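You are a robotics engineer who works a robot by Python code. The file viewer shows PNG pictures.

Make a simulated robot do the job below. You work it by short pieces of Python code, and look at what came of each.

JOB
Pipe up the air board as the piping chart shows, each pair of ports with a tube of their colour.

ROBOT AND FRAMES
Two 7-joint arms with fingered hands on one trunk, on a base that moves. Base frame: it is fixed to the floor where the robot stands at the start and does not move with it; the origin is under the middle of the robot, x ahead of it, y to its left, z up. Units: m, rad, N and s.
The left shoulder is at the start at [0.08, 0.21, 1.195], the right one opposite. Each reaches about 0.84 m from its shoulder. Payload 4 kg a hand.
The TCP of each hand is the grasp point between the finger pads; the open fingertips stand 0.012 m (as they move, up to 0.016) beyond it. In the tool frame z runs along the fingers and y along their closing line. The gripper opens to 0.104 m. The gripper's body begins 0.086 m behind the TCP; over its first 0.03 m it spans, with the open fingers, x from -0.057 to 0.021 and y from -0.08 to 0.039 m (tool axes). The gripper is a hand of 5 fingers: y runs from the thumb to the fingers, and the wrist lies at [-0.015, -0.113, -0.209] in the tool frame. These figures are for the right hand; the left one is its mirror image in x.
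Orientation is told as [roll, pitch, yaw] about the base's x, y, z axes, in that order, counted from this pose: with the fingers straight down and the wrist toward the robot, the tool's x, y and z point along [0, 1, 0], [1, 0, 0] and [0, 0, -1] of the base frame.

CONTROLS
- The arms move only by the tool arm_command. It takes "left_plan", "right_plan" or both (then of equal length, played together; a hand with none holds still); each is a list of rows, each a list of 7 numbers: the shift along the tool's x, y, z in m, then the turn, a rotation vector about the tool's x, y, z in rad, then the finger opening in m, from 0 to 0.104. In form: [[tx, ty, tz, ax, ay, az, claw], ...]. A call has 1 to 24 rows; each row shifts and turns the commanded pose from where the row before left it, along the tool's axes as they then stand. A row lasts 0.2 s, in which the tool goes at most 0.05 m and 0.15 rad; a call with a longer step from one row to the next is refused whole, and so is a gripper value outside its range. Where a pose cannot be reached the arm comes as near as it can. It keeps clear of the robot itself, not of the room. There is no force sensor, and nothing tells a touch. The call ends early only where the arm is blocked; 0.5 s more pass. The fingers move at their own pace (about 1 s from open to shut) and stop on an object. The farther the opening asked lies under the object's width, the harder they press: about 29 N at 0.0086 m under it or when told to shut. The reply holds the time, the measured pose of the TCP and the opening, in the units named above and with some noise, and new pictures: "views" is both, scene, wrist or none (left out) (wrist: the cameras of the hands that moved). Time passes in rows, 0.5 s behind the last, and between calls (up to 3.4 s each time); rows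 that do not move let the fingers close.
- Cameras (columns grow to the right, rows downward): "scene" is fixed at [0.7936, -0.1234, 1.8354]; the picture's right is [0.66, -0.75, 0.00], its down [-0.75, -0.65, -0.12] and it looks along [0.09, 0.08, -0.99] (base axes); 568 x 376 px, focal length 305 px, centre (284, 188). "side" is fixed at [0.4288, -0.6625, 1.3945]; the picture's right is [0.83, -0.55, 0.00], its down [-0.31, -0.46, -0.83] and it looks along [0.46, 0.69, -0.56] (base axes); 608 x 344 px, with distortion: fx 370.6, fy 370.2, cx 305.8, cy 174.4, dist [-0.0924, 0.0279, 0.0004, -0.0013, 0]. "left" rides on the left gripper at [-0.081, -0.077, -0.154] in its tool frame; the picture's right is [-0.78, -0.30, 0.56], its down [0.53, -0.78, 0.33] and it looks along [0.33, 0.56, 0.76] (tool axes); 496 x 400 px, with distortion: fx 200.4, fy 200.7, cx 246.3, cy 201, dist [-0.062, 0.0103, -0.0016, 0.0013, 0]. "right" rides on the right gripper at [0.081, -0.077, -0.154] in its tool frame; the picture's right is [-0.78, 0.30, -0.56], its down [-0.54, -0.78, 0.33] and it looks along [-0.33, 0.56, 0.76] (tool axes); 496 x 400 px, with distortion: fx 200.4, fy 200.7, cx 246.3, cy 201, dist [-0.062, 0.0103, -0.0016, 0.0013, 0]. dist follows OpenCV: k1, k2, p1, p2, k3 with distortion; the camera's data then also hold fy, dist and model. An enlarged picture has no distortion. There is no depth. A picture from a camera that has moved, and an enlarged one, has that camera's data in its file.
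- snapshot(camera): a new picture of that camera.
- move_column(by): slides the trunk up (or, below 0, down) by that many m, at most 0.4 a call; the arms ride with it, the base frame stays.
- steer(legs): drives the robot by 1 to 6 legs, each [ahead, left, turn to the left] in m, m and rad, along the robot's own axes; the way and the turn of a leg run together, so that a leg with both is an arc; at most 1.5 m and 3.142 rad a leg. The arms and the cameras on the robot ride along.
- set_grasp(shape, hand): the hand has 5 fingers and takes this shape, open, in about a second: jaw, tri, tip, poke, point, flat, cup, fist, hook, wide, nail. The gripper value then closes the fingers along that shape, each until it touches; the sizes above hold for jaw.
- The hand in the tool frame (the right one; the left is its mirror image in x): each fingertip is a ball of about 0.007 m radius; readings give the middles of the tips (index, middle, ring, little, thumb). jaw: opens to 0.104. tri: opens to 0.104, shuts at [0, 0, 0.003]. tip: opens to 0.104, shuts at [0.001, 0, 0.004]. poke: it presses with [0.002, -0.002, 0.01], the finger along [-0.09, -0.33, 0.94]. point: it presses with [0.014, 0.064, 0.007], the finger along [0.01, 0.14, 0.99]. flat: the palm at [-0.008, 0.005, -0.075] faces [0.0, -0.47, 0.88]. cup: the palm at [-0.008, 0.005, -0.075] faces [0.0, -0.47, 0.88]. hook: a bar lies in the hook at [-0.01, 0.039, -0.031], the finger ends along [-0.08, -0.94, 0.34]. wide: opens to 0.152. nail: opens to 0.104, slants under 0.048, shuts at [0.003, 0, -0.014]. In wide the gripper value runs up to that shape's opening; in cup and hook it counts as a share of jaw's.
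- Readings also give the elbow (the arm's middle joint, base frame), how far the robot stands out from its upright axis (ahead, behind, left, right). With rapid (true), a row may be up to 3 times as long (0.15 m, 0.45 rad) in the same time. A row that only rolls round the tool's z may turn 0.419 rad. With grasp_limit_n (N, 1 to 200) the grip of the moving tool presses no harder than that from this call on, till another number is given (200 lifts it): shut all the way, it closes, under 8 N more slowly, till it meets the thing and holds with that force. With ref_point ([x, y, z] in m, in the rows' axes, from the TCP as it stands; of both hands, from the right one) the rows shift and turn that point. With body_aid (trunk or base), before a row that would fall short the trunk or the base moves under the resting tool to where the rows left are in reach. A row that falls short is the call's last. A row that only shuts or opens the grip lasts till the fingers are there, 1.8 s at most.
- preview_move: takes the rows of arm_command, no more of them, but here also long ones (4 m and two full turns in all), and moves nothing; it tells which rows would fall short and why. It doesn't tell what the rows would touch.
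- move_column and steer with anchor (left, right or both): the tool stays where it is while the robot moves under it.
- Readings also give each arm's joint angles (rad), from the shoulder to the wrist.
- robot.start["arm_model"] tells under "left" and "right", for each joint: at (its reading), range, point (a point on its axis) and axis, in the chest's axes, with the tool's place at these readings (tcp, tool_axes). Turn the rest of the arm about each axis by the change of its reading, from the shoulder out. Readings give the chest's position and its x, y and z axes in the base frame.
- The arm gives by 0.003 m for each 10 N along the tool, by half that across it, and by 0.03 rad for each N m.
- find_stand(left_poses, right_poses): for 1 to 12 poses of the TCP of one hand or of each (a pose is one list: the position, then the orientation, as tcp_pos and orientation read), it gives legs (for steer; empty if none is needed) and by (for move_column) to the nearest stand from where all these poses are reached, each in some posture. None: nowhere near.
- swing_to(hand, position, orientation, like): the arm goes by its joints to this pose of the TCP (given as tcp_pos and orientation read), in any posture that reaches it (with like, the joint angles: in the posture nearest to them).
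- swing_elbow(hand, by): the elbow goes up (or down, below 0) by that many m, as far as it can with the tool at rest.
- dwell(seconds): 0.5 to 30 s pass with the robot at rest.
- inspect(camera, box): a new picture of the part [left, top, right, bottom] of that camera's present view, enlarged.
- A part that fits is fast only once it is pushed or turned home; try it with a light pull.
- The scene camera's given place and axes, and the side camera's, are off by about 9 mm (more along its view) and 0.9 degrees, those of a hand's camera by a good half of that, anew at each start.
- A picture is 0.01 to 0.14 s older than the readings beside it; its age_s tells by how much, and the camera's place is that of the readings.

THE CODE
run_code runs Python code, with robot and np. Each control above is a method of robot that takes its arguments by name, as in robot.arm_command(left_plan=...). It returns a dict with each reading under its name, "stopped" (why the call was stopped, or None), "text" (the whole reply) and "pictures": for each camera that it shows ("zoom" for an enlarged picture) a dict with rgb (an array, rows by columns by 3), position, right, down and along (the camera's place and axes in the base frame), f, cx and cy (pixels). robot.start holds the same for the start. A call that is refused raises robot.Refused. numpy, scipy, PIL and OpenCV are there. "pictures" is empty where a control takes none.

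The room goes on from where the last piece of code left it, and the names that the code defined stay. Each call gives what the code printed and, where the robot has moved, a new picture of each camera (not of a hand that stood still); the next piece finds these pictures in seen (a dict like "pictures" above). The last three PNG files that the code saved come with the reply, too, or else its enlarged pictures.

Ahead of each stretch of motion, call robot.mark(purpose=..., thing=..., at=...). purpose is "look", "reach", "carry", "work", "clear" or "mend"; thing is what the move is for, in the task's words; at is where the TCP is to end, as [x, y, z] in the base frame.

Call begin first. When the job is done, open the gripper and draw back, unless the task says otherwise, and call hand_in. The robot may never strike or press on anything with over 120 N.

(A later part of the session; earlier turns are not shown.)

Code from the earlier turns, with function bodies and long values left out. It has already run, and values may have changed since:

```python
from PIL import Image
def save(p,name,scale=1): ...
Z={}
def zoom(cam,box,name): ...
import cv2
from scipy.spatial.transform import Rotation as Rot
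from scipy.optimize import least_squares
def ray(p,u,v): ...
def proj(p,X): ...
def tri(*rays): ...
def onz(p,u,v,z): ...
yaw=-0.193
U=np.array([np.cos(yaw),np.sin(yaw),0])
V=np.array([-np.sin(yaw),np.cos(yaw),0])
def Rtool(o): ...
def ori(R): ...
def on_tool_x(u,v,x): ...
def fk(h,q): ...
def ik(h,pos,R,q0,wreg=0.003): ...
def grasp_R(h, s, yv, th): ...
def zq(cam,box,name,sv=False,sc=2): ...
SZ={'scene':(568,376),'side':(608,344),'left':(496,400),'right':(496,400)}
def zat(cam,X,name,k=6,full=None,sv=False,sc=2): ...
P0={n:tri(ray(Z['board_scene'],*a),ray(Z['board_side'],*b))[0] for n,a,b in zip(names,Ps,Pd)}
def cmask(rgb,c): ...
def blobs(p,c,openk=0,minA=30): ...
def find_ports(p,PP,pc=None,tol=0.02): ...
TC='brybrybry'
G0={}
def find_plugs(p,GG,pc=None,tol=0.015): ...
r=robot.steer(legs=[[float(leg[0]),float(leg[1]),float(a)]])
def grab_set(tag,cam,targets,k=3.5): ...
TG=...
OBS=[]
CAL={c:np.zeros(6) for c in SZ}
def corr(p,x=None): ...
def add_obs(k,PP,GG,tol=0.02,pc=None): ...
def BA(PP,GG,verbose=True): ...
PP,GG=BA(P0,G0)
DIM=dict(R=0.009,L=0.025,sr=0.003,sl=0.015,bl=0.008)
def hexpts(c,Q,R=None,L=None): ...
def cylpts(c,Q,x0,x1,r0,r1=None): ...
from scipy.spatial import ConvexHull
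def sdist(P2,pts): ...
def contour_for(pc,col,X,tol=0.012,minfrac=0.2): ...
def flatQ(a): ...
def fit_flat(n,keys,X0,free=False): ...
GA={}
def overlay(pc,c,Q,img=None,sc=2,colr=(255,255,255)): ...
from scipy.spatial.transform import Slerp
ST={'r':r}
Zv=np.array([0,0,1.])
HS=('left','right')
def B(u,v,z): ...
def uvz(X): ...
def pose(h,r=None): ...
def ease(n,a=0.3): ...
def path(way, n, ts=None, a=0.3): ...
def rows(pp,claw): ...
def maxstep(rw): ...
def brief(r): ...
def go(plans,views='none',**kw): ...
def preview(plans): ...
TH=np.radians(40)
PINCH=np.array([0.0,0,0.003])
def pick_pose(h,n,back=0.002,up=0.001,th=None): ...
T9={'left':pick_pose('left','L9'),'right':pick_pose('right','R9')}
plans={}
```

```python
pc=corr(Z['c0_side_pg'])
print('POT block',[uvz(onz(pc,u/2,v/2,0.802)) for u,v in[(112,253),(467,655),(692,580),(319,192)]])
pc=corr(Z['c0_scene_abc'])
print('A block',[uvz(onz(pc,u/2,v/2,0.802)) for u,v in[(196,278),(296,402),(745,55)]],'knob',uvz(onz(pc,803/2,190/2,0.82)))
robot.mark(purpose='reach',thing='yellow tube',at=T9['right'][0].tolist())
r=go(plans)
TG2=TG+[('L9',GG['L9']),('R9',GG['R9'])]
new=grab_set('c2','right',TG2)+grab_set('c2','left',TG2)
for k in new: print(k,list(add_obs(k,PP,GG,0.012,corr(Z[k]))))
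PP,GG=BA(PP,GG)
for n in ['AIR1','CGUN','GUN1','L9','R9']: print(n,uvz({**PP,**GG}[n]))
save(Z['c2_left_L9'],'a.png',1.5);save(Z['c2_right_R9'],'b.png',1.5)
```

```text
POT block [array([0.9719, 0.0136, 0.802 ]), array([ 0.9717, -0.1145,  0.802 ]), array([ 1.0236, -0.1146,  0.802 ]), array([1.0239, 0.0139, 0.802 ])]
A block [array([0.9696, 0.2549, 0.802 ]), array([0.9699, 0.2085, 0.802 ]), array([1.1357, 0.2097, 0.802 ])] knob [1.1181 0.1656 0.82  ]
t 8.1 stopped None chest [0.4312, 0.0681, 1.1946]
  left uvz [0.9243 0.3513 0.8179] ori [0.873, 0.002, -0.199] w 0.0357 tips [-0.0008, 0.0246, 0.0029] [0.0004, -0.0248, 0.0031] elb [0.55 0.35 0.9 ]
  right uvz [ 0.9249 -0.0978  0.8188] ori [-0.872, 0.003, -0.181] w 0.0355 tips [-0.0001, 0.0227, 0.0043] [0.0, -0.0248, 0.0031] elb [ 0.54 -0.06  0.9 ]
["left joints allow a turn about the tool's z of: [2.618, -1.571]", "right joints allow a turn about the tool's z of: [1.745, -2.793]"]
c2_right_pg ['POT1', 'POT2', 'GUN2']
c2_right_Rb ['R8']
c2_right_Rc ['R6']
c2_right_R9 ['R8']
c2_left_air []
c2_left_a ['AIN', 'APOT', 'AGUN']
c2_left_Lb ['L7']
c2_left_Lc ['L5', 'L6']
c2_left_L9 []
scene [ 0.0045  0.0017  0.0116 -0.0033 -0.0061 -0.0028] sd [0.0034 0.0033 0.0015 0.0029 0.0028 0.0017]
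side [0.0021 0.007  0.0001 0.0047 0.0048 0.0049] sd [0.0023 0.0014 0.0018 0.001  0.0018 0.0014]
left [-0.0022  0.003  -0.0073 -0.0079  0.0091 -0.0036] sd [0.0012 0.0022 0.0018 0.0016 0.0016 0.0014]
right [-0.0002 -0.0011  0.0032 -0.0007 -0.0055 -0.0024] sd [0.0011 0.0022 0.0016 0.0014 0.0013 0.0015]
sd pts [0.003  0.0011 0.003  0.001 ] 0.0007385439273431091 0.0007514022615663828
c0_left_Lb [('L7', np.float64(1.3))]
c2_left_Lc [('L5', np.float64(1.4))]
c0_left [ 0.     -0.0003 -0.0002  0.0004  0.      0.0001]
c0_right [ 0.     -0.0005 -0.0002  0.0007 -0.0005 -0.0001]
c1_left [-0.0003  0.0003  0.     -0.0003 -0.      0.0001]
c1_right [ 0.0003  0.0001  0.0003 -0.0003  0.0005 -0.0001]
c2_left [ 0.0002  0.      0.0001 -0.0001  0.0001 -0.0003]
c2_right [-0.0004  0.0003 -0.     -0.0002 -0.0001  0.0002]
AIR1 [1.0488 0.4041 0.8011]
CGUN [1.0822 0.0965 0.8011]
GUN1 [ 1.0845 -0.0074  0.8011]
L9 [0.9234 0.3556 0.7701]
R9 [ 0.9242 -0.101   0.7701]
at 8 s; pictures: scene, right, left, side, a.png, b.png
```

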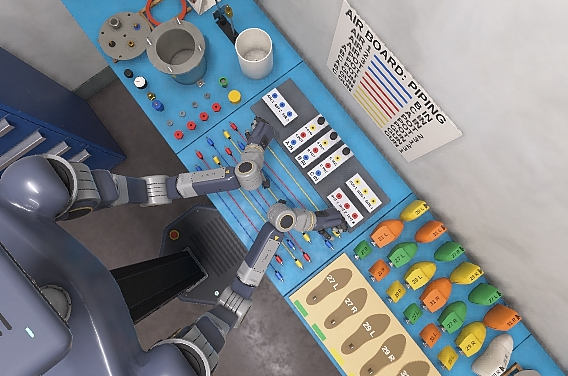

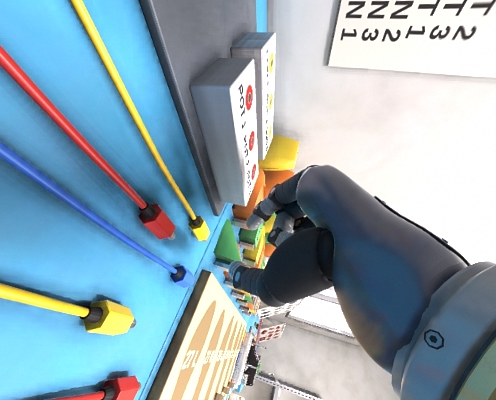

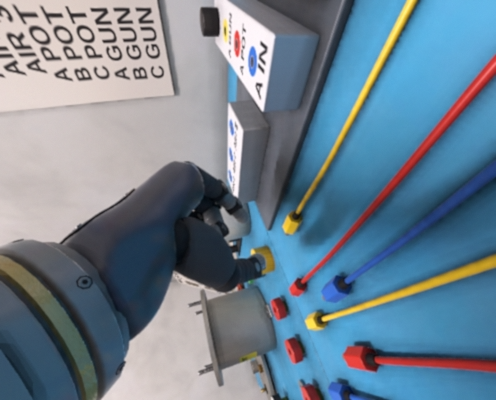

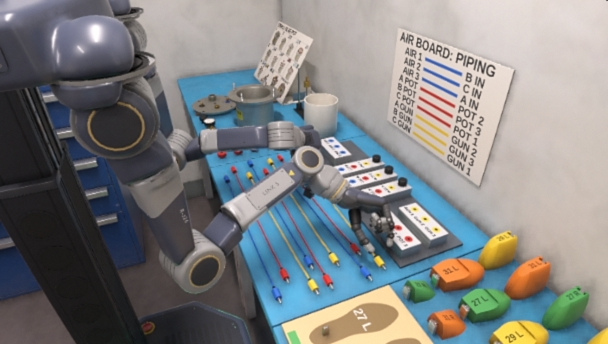

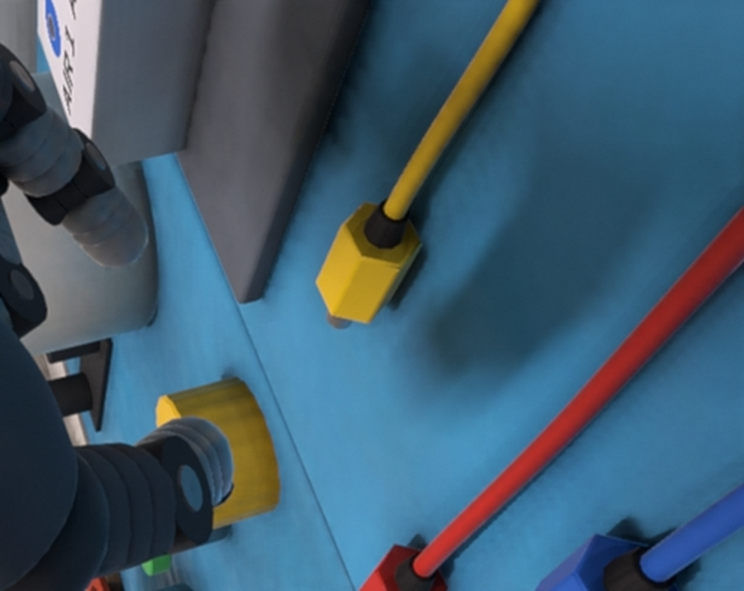

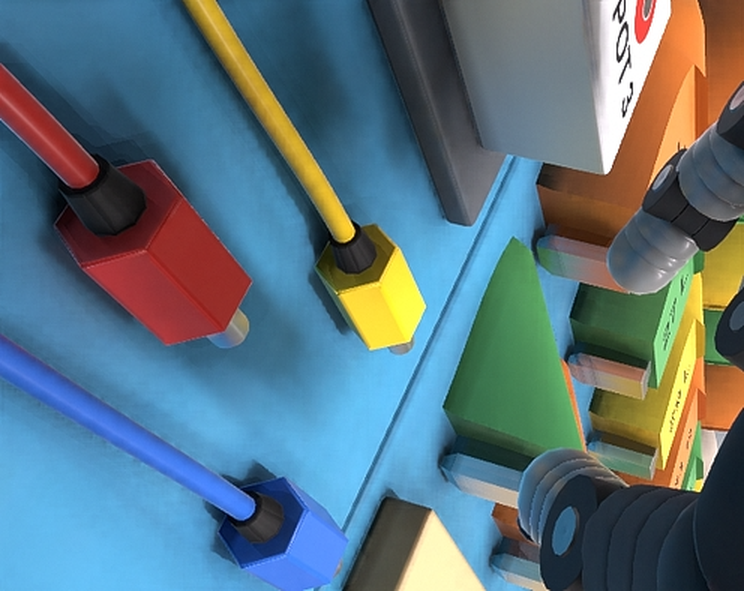

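```python
def tips(h,r=None):
    r=r or ST['r'];p,R=pose(h,r);t=np.array(r[h+'_fingertips']);return [p+R@t[0],p+R@t[4]]
def draw_ball(img,pc,X,sc=2,rad=0.007,colr=(0,255,0)):
    uv=proj(pc,X)*sc-0.5;d=X-pc['position'];n=d/np.linalg.norm(d)
    a=np.cross(n,Zv);a/=np.linalg.norm(a);b=np.cross(n,a);t=np.linspace(0,2*np.pi,40)
    P2=proj(pc,X+rad*(np.outer(np.cos(t),a)+np.outer(np.sin(t),b)))*sc-0.5
    cv2.polylines(img,[np.round(P2*16).astype(np.int32)],True,colr,1,cv2.LINE_AA,4)
    return img
for cam,h,nm in [('side','right','a.png'),('right','right','b.png'),('left','left','c.png')]:
    n='R9' if h=='right' else 'L9'
    p=zat(cam,(pose(h)[0]*0.65+GG[n]*0.35),'tmp',k=6 if cam=='side' else 4);pc=corr(p)
    img=overlay(pc,GG[n],flatQ(GA[n]))
    for X in tips(h): draw_ball(img,pc,X)
    Image.fromarray(img).save(nm)
```

```text
at 8 s; pictures: a.png, b.png, c.png
```

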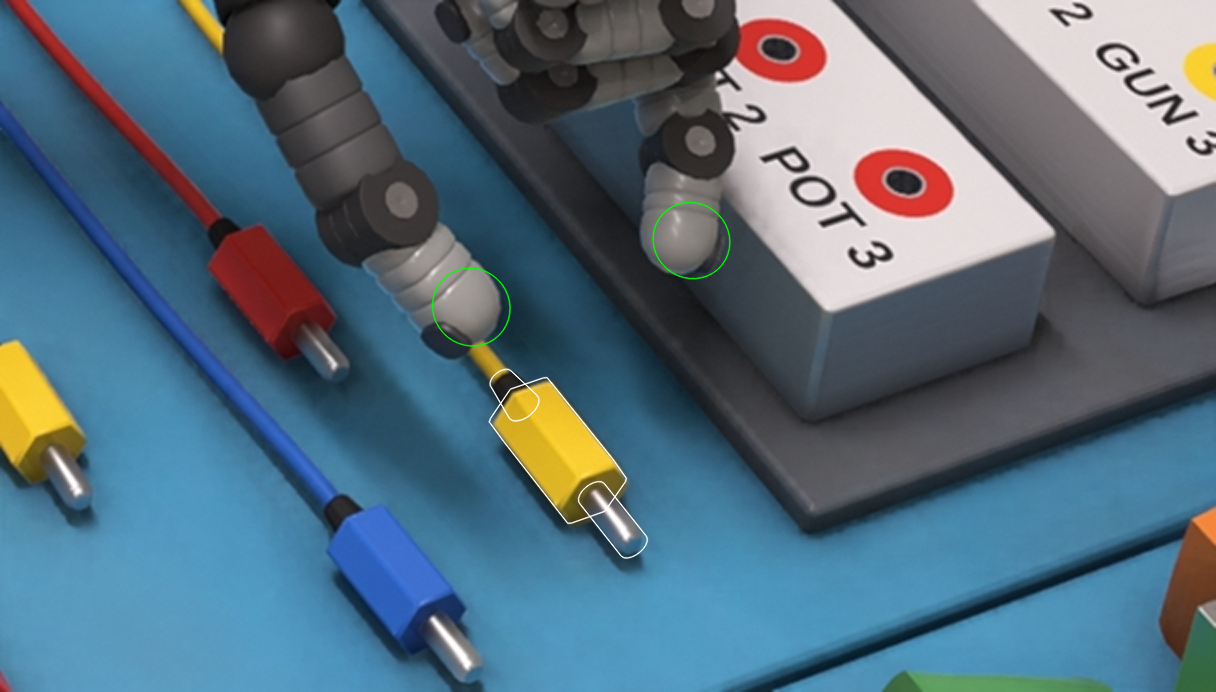

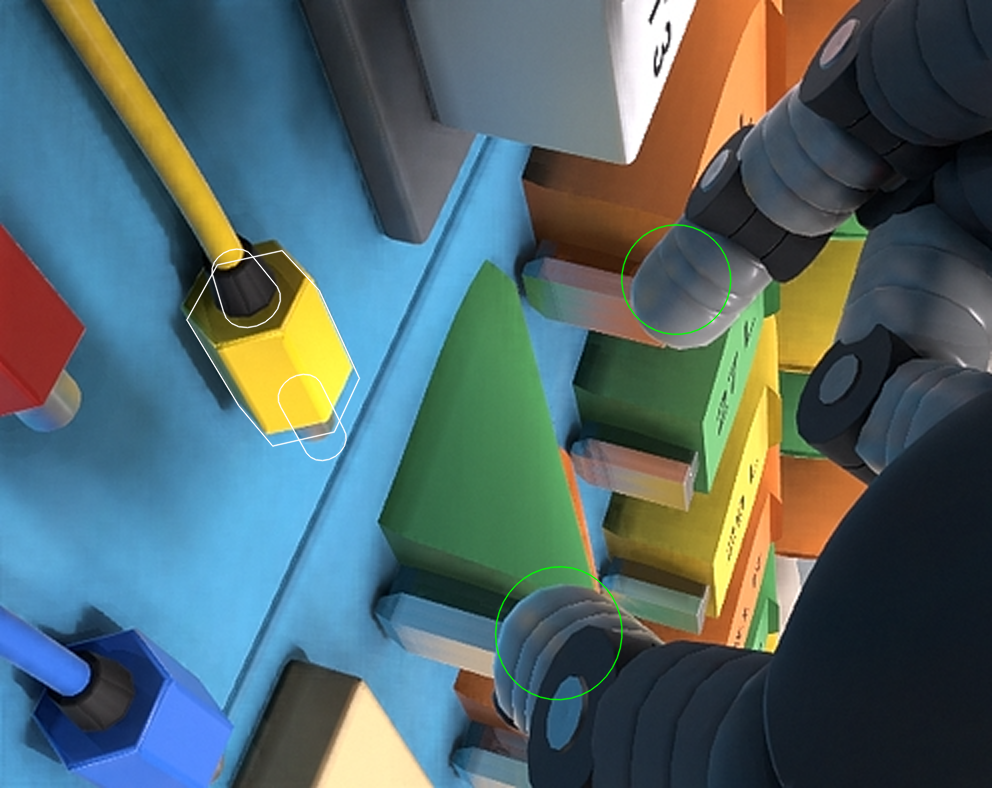

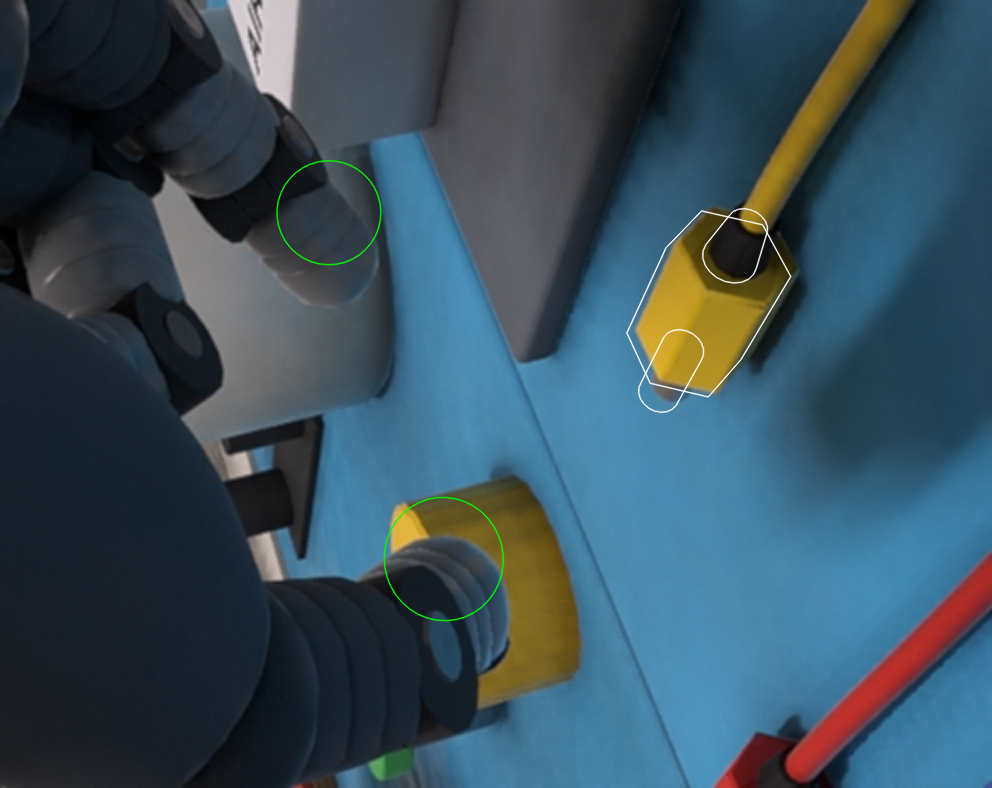

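```python
def zq(cam,box,name,sv=False,sc=2):
    r=robot.inspect(camera=cam,box=[int(round(b)) for b in box]);p=r['pictures']['zoom'];p['cam']=cam;Z[name]=p
    p['rd']={k:v for k,v in r.items() if k not in('pictures','text')}
    if sv: save(p,name+'.png',sc)
    return p
def avg_read(n=6):
    rs=[robot.snapshot(camera='side') for i in range(n)];o={}
    for k in rs[0]:
        if k.startswith('left_') or k.startswith('right_') or k=='chest position':
            if 'shape' not in k: o[k]=np.mean([np.array(x[k],float) for x in rs],0);o[k+'_sd']=np.std([np.array(x[k],float) for x in rs],0)
    return o
av=avg_read(8)
for h in HS: print(h,uvz(av[h+'_tcp_pos']),av[h+'_tcp_pos_sd'],av[h+'_orientation'],av[h+'_orientation_sd'],av[h+'_fingertips'][[0,4]],av[h+'_fingertips_sd'][0],av[h+'_gripper_width'])
for cam,h,nm in [('side','right','a'),('right','right','b'),('left','left','c')]:
    n='R9' if h=='right' else 'L9'
    p=zat(cam,(pose(h)[0]*0.65+GG[n]*0.35),'c2_%s_tip'%cam,k=6 if cam=='side' else 4)
    print(cam,p['position'],p['along'],p['cx'],p['cy'])
p=zat('scene',pose('right')[0],'c2_scene_tipR');pc=corr(p);img=overlay(pc,GG['R9'],flatQ(GA['R9']))
for X in tips('right',av): draw_ball(img,pc,X)
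Image.fromarray(img).save('a.png')
p=zat('scene',pose('left')[0],'c2_scene_tipL');pc=corr(p);img=overlay(pc,GG['L9'],flatQ(GA['L9']))
for X in tips('left',av): draw_ball(img,pc,X)
Image.fromarray(img).save('b.png')
```

```text
Traceback (most recent call last):
  File "code17", line 14, in <module>
    for h in HS: print(h,uvz(av[h+'_tcp_pos']),av[h+'_tcp_pos_sd'],av[h+'_orientation'],av[h+'_orientation_sd'],av[h+'_fingertips'][[0,4]],av[h+'_fingertips_sd'][0],av[h+'_gripper_width'])
                             ~~^^^^^^^^^^^^^^
KeyError: 'left_tcp_pos'
at 8 s; pictures: none, as the robot has not moved
```

```python
x=robot.snapshot(camera='right');print(x.keys(),x['text'])
ps=[robot.snapshot(camera='right')['pictures']['right'] for i in range(4)]
for p in ps: print(p['position'],p['along'],p['age_s'])
for cam,h,nm in [('side','right','a'),('right','right','b'),('left','left','c')]:
    n='R9' if h=='right' else 'L9'
    p=zat(cam,(pose(h)[0]*0.65+GG[n]*0.35),'c2_%s_tip'%cam,k=6 if cam=='side' else 4)
    print(cam,p['position'],p['along'],p['cx'],p['cy'])
p=zat('scene',pose('right')[0],'c2_scene_tipR');pc=corr(p);img=overlay(pc,GG['R9'],flatQ(GA['R9']))
for X in tips('right'): draw_ball(img,pc,X)
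Image.fromarray(img).save('a.png')
p=zat('scene',pose('left')[0],'c2_scene_tipL');pc=corr(p);img=overlay(pc,GG['L9'],flatQ(GA['L9']))
for X in tips('left'): draw_ball(img,pc,X)
Image.fromarray(img).save('b.png')
for h in HS:
    pp,R=pose(h);q=Z['c2_%s_tip'%h];print(h,R.T@(q['position']-pp),R.T@q['right'],R.T@q['down'],R.T@q['along'])
```

```text
dict_keys(['stopped', 'text', 'taken', 'pictures']) taken
[ 0.8445 -0.0929  0.8562] [ 0.4036 -0.8839 -0.2361] 0.048
[ 0.8445 -0.0929  0.8562] [ 0.4036 -0.8839 -0.2361] 0.048
[ 0.8445 -0.0929  0.8562] [ 0.4036 -0.8839 -0.2361] 0.048
[ 0.8445 -0.0929  0.8562] [ 0.4036 -0.8839 -0.2361] 0.048
side [ 0.4288 -0.6625  1.3945] [ 0.4584  0.6942 -0.555 ] -153.1 -288.6
right [ 0.8445 -0.0929  0.8562] [ 0.4036 -0.8839 -0.2361] 317.4 62.0
left [0.866  0.0169 0.8559] [ 0.7021  0.6726 -0.2338] 177.6 66.0
left [-0.0796 -0.0767 -0.1539] [-0.7753 -0.297   0.5576] [ 0.5358 -0.7766  0.3315] [0.3345 0.5557 0.7611]
right [ 0.0806 -0.0764 -0.1537] [-0.776   0.2965 -0.5566] [-0.5356 -0.7759  0.3334] [-0.3331  0.5568  0.7609]
at 8 s; pictures: a.png, b.png
```

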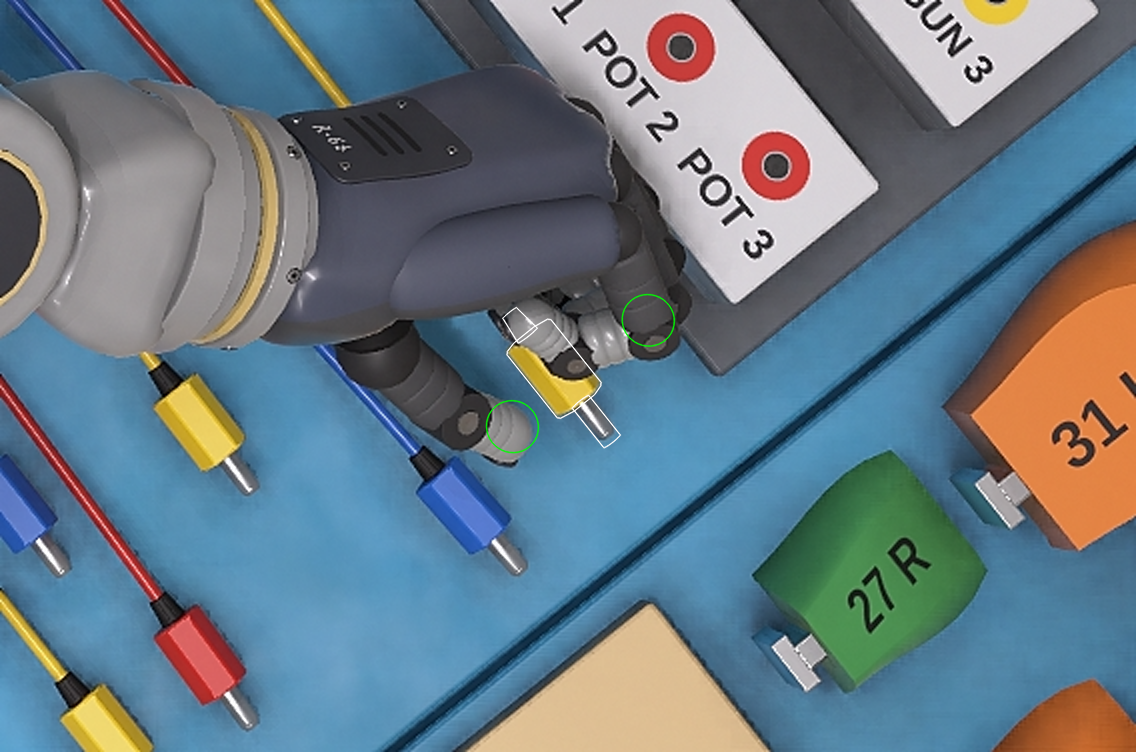

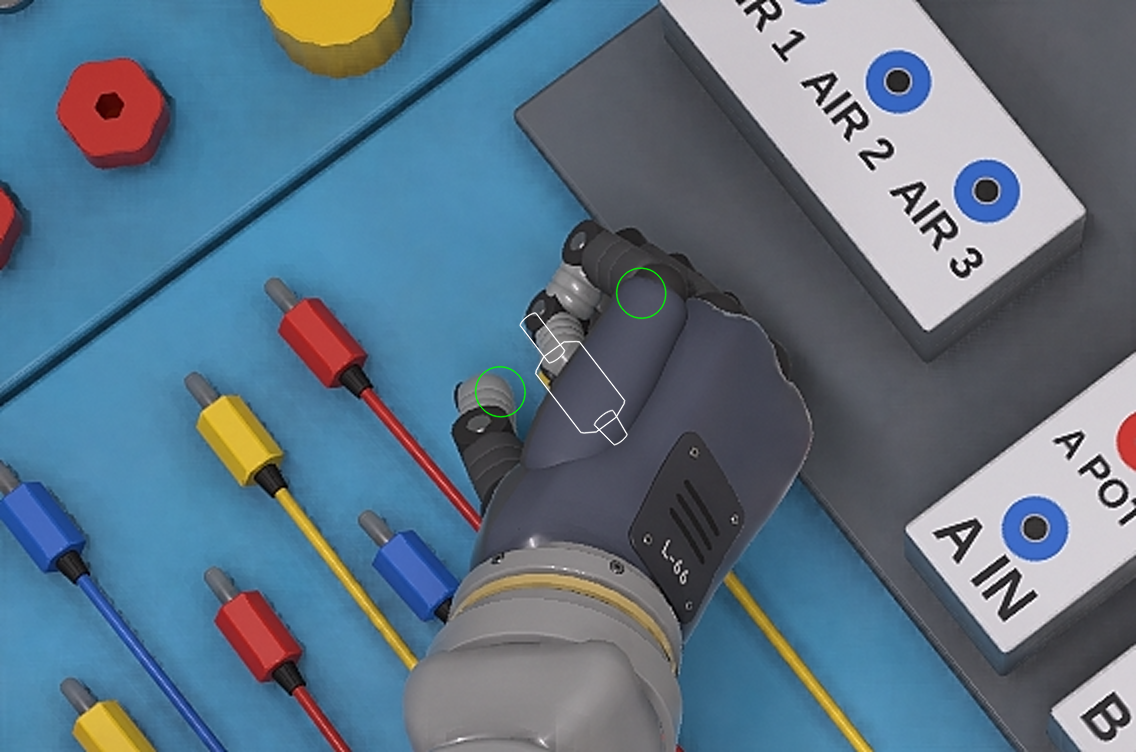

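```python
def tipw(h,i):
    p,R=pose(h);return p+R@np.array([0,(0.0238 if i==0 else -0.0248),0.0034])
FIX=[('c2_right_tip',tipw('right',0),(686,294)),('c2_right_tip',tipw('right',1),(561,650)),
     ('c2_left_tip',tipw('left',0),(326,254)),('c2_left_tip',tipw('left',1),(449,596)),
     ('c2_side_tip',tipw('right',0),(680,235)),('c2_side_tip',tipw('right',1),(463,307)),
     ('c2_scene_tipR',tipw('right',1),(507,432)),('c2_scene_tipL',tipw('left',1),(489,399))]
FIX=[(k,X,np.array(uv)/2) for k,X,uv in FIX]
def model_obs(k,n,tol=0.006):
    pc=corr(Z[k]);X0=GG[n]
    if (X0-pc['position'])@pc['along']<0.05: return None
    cn,s=contour_for(pc,TC[int(n[1])-1],X0,tol,0.3)
    if cn is None: return None
    P2=proj(pc,hexpts(X0,flatQ(GA[n])));H,W=pc['rgb'].shape[:2]
    if P2.min()<3 or P2[:,0].max()>W-3 or P2[:,1].max()>H-3: return None
    o=least_squares(lambda x:(sdist(P2+x[:2],cn)+0.5-x[2])/s/0.0002,np.zeros(3),loss='cauchy')
    if np.mean(np.abs(o.fun)<1.5)<0.55 or abs(o.x[2])/s>0.0006: return None
    return proj(pc,X0)+o.x[:2]
keys=[k for k in Z if k[:3] in('c0_','c1_','c2_')]
OB2=[]
for k in keys:
    o={n:v+0.5 for n,v in find_ports(Z[k],PP,corr(Z[k]),0.008).items()}
    for n in GG:
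        uv=model_obs(k,n)
        if uv is not None: o[n]=uv
    if o: OB2.append((k,o))
OBS[:]=OB2
def BA(PP,GG,verbose=True):
    pn=list(PP);gn=list(GG);cams=list(SZ)
    hp=[k for k,o in OBS if Z[k]['cam'] in('left','right')]
    grp=sorted({k.split('_')[0]+'_'+Z[k]['cam'] for k in hp})
    x0=np.r_[np.concatenate([CAL[c] for c in cams]),np.concatenate([PP[n][:2] for n in pn]),np.mean([PP[n][2] for n in pn]),np.concatenate([GG[n][:2] for n in gn]),np.mean([GG[n][2] for n in gn]),np.zeros(6*len(grp))]
    def un(x):
        C={c:x[6*i:6*i+6] for i,c in enumerate(cams)};j=24
        X={n:np.r_[x[j+2*i:j+2*i+2],x[j+2*len(pn)]] for i,n in enumerate(pn)};j+=2*len(pn)+1
        X.update({n:np.r_[x[j+2*i:j+2*i+2],x[j+2*len(gn)]] for i,n in enumerate(gn)});j+=2*len(gn)+1
        E={g:x[j+6*i:j+6*i+6] for i,g in enumerate(grp)}
        return C,X,E
    def f(x,det=False):
        C,X,E=un(x);res=[];D=[]
        for k,o in OBS:
            cam=Z[k]['cam'];e=E.get(k.split('_')[0]+'_'+cam,0)
            q=corr(Z[k],C[cam]+e);ns=list(o);XX=np.array([X[n] for n in ns])
            dep=(XX-q['position'])@q['along']
            d=(np.atleast_2d(proj(q,XX))-np.array([o[n] for n in ns]))*dep[:,None]/q['f']
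            sg=np.array([(0.0003 if n in PP else 0.0005) for n in ns])
            res.append((d/sg[:,None]).ravel());D.append((k,ns,d))
        for k,Xf,uv in FIX:
            q=corr(Z[k],C[Z[k]['cam']]);d=(proj(q,Xf)-uv)*((Xf-q['position'])@q['along'])/q['f']
            res.append(d/0.0012);D.append((k+'FIX',['f'],d[None]))
        for c in cams:
            s=1 if c in('scene','side') else 0.55
            res.append(C[c]/(s*np.array([.006,.006,.009,.01,.01,.01])))
        for g in grp: res.append(E[g]/np.array([.0005]*3+[.0008]*3))
        return D if det else np.concatenate(res)
    s=least_squares(f,x0,loss='soft_l1',x_scale=0.001)
    C,X,E=un(s.x);CAL.update({c:v.copy() for c,v in C.items()})
    cov=np.linalg.inv(s.jac.T@s.jac);sd=np.sqrt(np.diag(cov))
    if verbose:
        for i,c in enumerate(cams): print(c,C[c],'sd',sd[6*i:6*i+6])
        print('sd pts',sd[24:28],sd[24+2*len(pn)],sd[24+2*len(pn)+1+2*len(gn)])
        for k,ns,d in f(s.x,True):
            m=np.linalg.norm(d,axis=1)*1e3
            if 'FIX' in k: print(k,(d*1e3).round(1))
            elif m.max()>0.9: print(k,[(n,float(round(v,1))) for n,v in zip(ns,m) if v>0.9])
        for g in grp: print(g,E[g])
    return {n:X[n] for n in pn},{n:X[n] for n in gn}
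print([(k,list(o)) for k,o in OBS if k.startswith('c2')])
PP,GG=BA(PP,GG)
for n in ['AIR1','CGUN','GUN1','L9','R9']: print(n,uvz({**PP,**GG}[n]))
```

```text
[('c2_right_pg', ['POT1', 'POT2', 'GUN2']), ('c2_right_Rb', ['R7', 'R8']), ('c2_right_Rc', ['R6']), ('c2_right_R9', ['R8']), ('c2_left_a', ['AIN', 'APOT', 'AGUN']), ('c2_left_Lb', ['L7', 'L8', 'L9']), ('c2_left_Lc', ['L5', 'L6']), ('c2_left_L9', ['L9']), ('c2_side_tip', ['POT2', 'POT3', 'R7', 'R8', 'R9']), ('c2_left_tip', ['L9']), ('c2_scene_tipR', ['POT2', 'POT3', 'R5', 'R6', 'R7']), ('c2_scene_tipL', ['AIR2', 'AIR3', 'AIN', 'L5', 'L6', 'L7', 'L8'])]
scene [ 0.0009  0.0024  0.0138 -0.0009 -0.0002 -0.0019] sd [0.0024 0.0025 0.0012 0.0023 0.0023 0.0011]
side [0.0037 0.006  0.0007 0.004  0.006  0.0065] sd [0.0013 0.0009 0.0012 0.0008 0.0013 0.0011]
left [-0.0021 -0.0001 -0.0046 -0.0073  0.0087 -0.0039] sd [0.0006 0.0007 0.0007 0.0012 0.0012 0.0011]
right [-0.0007 -0.0032  0.0051 -0.0013 -0.0038 -0.0009] sd [0.0006 0.0006 0.0006 0.0011 0.0013 0.0011]
sd pts [0.0008 0.0006 0.0008 0.0006] 0.0005474990203678979 0.0005432393734146568
c2_right_tipFIX [[-0.3 -0.8]]
c2_right_tipFIX [[-0.2  0.8]]
c2_left_tipFIX [[ 0.2 -0.9]]
c2_left_tipFIX [[-0.1 -0.5]]
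c2_side_tipFIX [[0.4 0. ]]
c2_side_tipFIX [[-0.7  0.5]]
c2_scene_tipRFIX [[-0.3  0.6]]
c2_scene_tipLFIX [[ 0.3 -0.4]]
c0_left [ 0.0002 -0.0003 -0.      0.0002  0.0002  0.0004]
c0_right [-0.0001 -0.0003 -0.0004  0.0004 -0.0008  0.0003]
c1_left [-0.0004  0.001   0.     -0.0003 -0.0003  0.0002]
c1_right [ 0.0005  0.      0.0006 -0.0002  0.0009 -0.0004]
c2_left [ 0.     -0.     -0.     -0.      0.0002 -0.0009]
c2_right [-0.0002  0.0001  0.     -0.0002 -0.0001  0.0001]
AIR1 [1.0523 0.4037 0.8004]
CGUN [1.0855 0.0963 0.8004]
GUN1 [ 1.0875 -0.0077  0.8004]
L9 [0.9272 0.355  0.7679]
R9 [ 0.9275 -0.1008  0.7679]
at 8 s; pictures: none, as the robot has not moved
```

```python
PINCH=np.array([0.0,-0.0003,0.0034])
T9={'left':pick_pose('left','L9'),'right':pick_pose('right','R9')}
plans={}
for h in HS:
    p,R=T9[h];p0,R0=pose(h);pp=path([(p0,R0),(p+0.018*Zv,R),(p,R)],6)
    plans[h]=rows(pp,0.027)+[[0,0,0,0,0,0,0.027]]+[[0,0,0,0,0,0,0.0]]
robot.mark(purpose='reach',thing='yellow tube',at=T9['right'][0].tolist())
r=go(plans)
for h in HS: print(h,uvz(T9[h][0]))
def show(cam,X,name,k=6,items=(),balls=()):
    p=zat(cam,X,'v_'+name,k=k);pc=corr(p)
    img=cv2.resize(np.asarray(pc['rgb']).astype(np.uint8),None,fx=2,fy=2,interpolation=cv2.INTER_CUBIC)
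    for c,Q in items: overlay(pc,c,Q,img)
    for b in balls: draw_ball(img,pc,b)
    Image.fromarray(img).save(name+'.png');return pc
show('side',GG['R9'],'a',6,[(GG['R9'],flatQ(GA['R9']))])
show('right',GG['R9'],'b',5,[(GG['R9'],flatQ(GA['R9']))])
show('left',GG['L9'],'c',5,[(GG['L9'],flatQ(GA['L9']))]);
```

```text
t 11.3 stopped None chest [0.432, 0.0685, 1.1937]
  left uvz [0.9287 0.3506 0.7733] ori [0.874, 0.001, -0.207] w 0.0088 tips [-0.001, 0.0104, 0.0045] [0.0012, -0.0108, 0.0018] elb [0.55 0.35 0.9 ]
  right uvz [ 0.9292 -0.0956  0.7728] ori [-0.877, -0.001, -0.19] w 0.01 tips [0.0012, 0.0111, 0.0034] [-0.0011, -0.0111, 0.0024] elb [ 0.54 -0.07  0.9 ]
["left joints allow a turn about the tool's z of: [2.443, -1.396]", "right joints allow a turn about the tool's z of: [1.571, -2.443]"]
left [0.9275 0.3504 0.7711]
right [ 0.9278 -0.0962  0.7711]
at 11 s; pictures: scene, right, left, side, a.png, b.png, c.png
```

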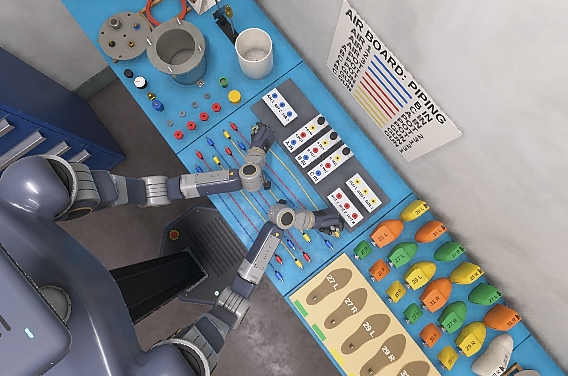

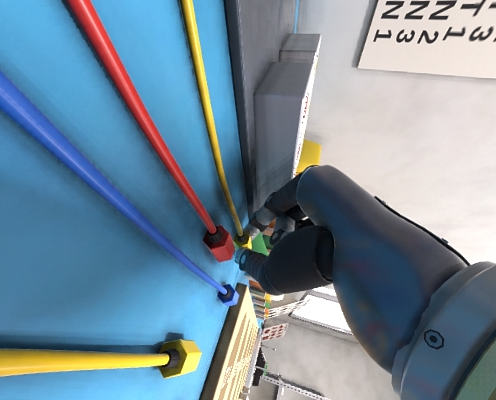

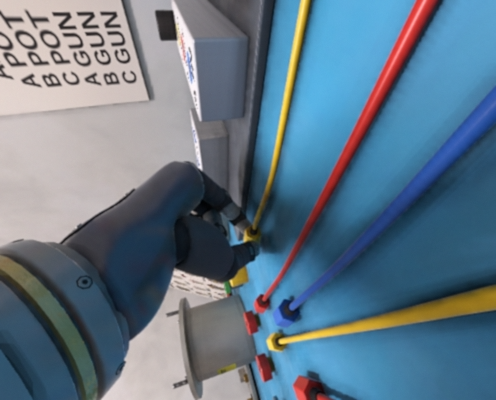

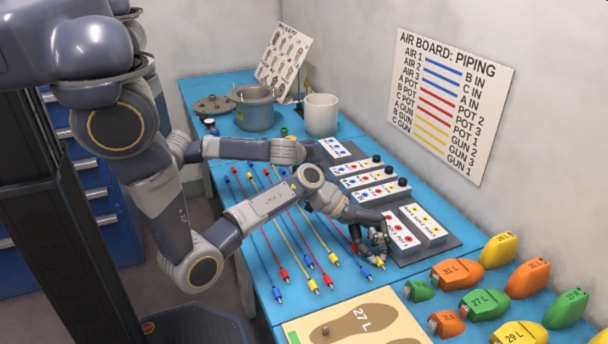

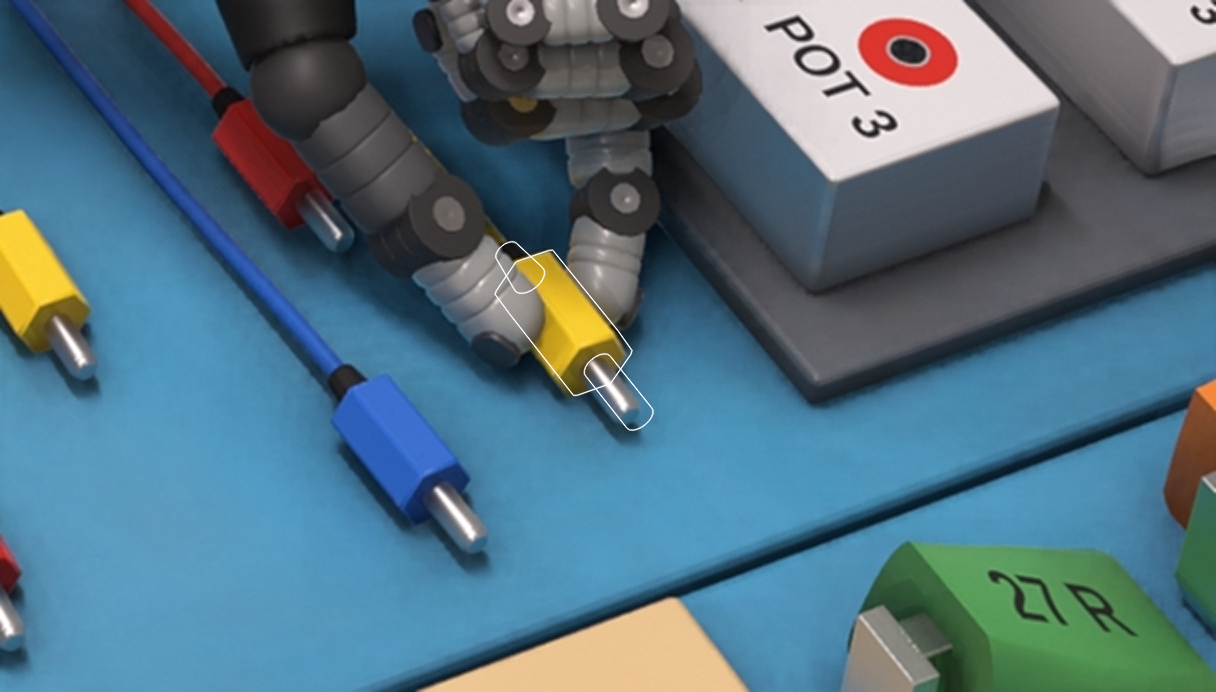

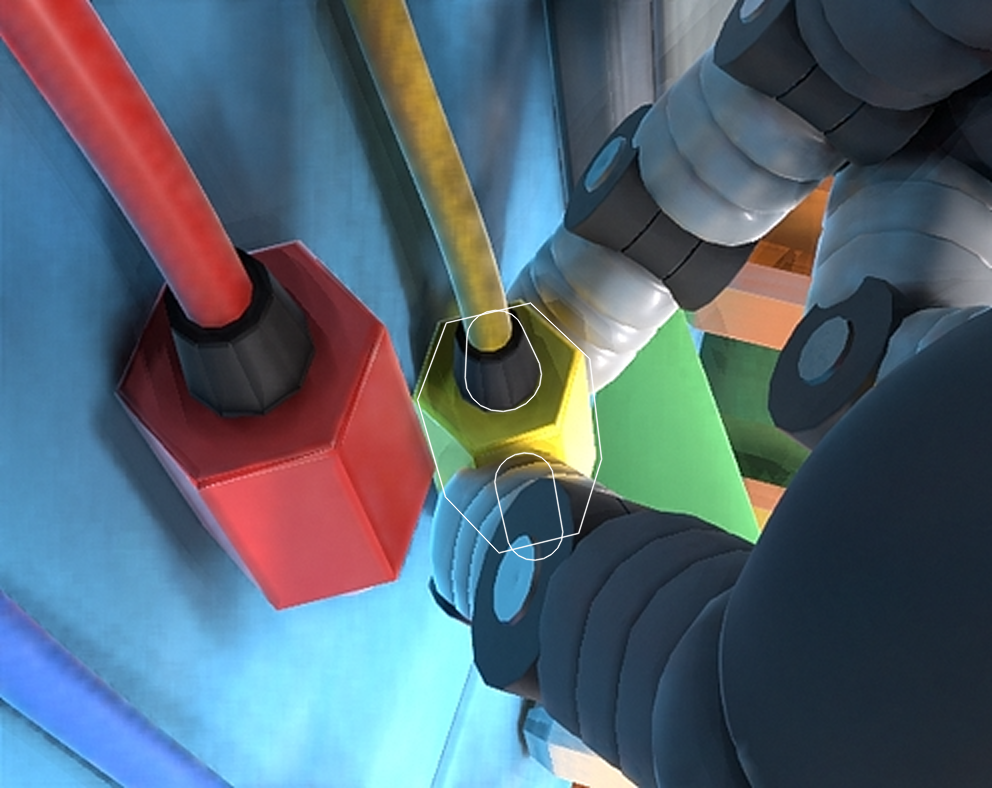

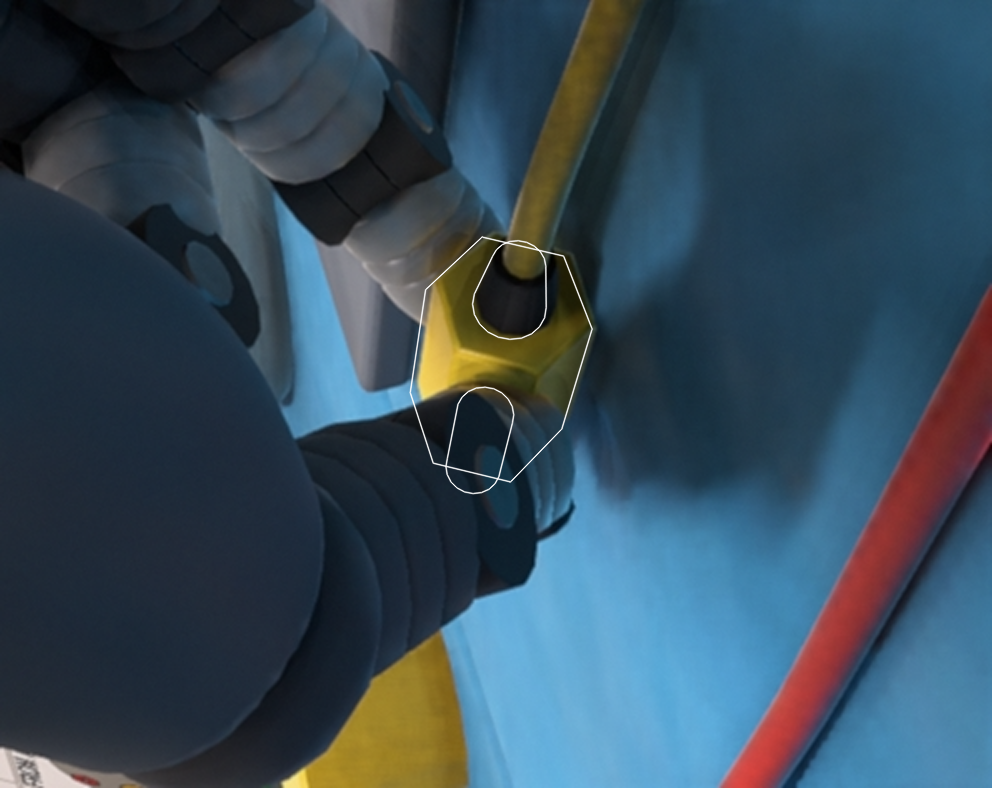

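```python
def ins_R(h,psi,th=None,tilt=0):
    sg=1 if h=='left' else -1
    yv=np.cos(psi)*U+np.sin(psi)*V*sg
    R=grasp_R(h,-Zv,yv,th or TH)
    return Rot.from_rotvec(V*tilt).as_matrix()@R     # tilt>0: stem toward the robot, tube exit toward the wall
print(ins_R('right',0,tilt=0.4)@np.array([-np.sin(TH),0,np.cos(TH)])@U)
def mixR(Ra,Rb,t): return Slerp([0,1],Rot.from_matrix(np.array([Ra,Rb])))(t).as_matrix()
plans={}
for h,v in [('left',0.25),('right',-0.055)]:
    p0,R0=pose(h);Re=ins_R(h,np.radians(15),tilt=0.45);sg=1 if h=='left' else -1
    pp=path([(p0,R0),(p0+0.03*Zv-sg*0.004*V,R0),(B(0.955,v,0.93),mixR(R0,Re,0.55))],12)
    plans[h]=rows(pp,0.0);print(maxstep(plans[h]))
robot.mark(purpose='carry',thing='yellow tube',at=(PP['GUN1']+0.018*Zv).tolist())
r=go(plans)
show('side',pose('right')[0],'a',6)
show('right',pose('right')[0],'b',5)
show('left',pose('left')[0],'c',5);
```

```text
-0.38941834230865047
(np.float64(0.023272694457645158), np.float64(0.14543190262276165))
(np.float64(0.022329881875325464), np.float64(0.14586330462184305))
t 14.2 stopped None chest [0.4332, 0.0684, 1.1947]
  left uvz [0.9532 0.2498 0.9266] ori [0.08, 0.186, 0.04] w 0.0002 tips [-0.0044, -0.0132, -0.0038] [0.0068, 0.0102, -0.0039] elb [0.66 0.3  0.96]
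  right uvz [ 0.9554 -0.056   0.9293] ori [-0.076, 0.185, -0.43] w 0.0 tips [0.0047, -0.0095, -0.0009] [-0.0073, 0.0045, -0.001] elb [ 0.66 -0.05  0.95]
["left joints allow a turn about the tool's z of: [2.443, -1.571]", "right joints allow a turn about the tool's z of: [1.92, -2.269]"]
at 14 s; pictures: scene, right, left, side, a.png, b.png, c.png
```

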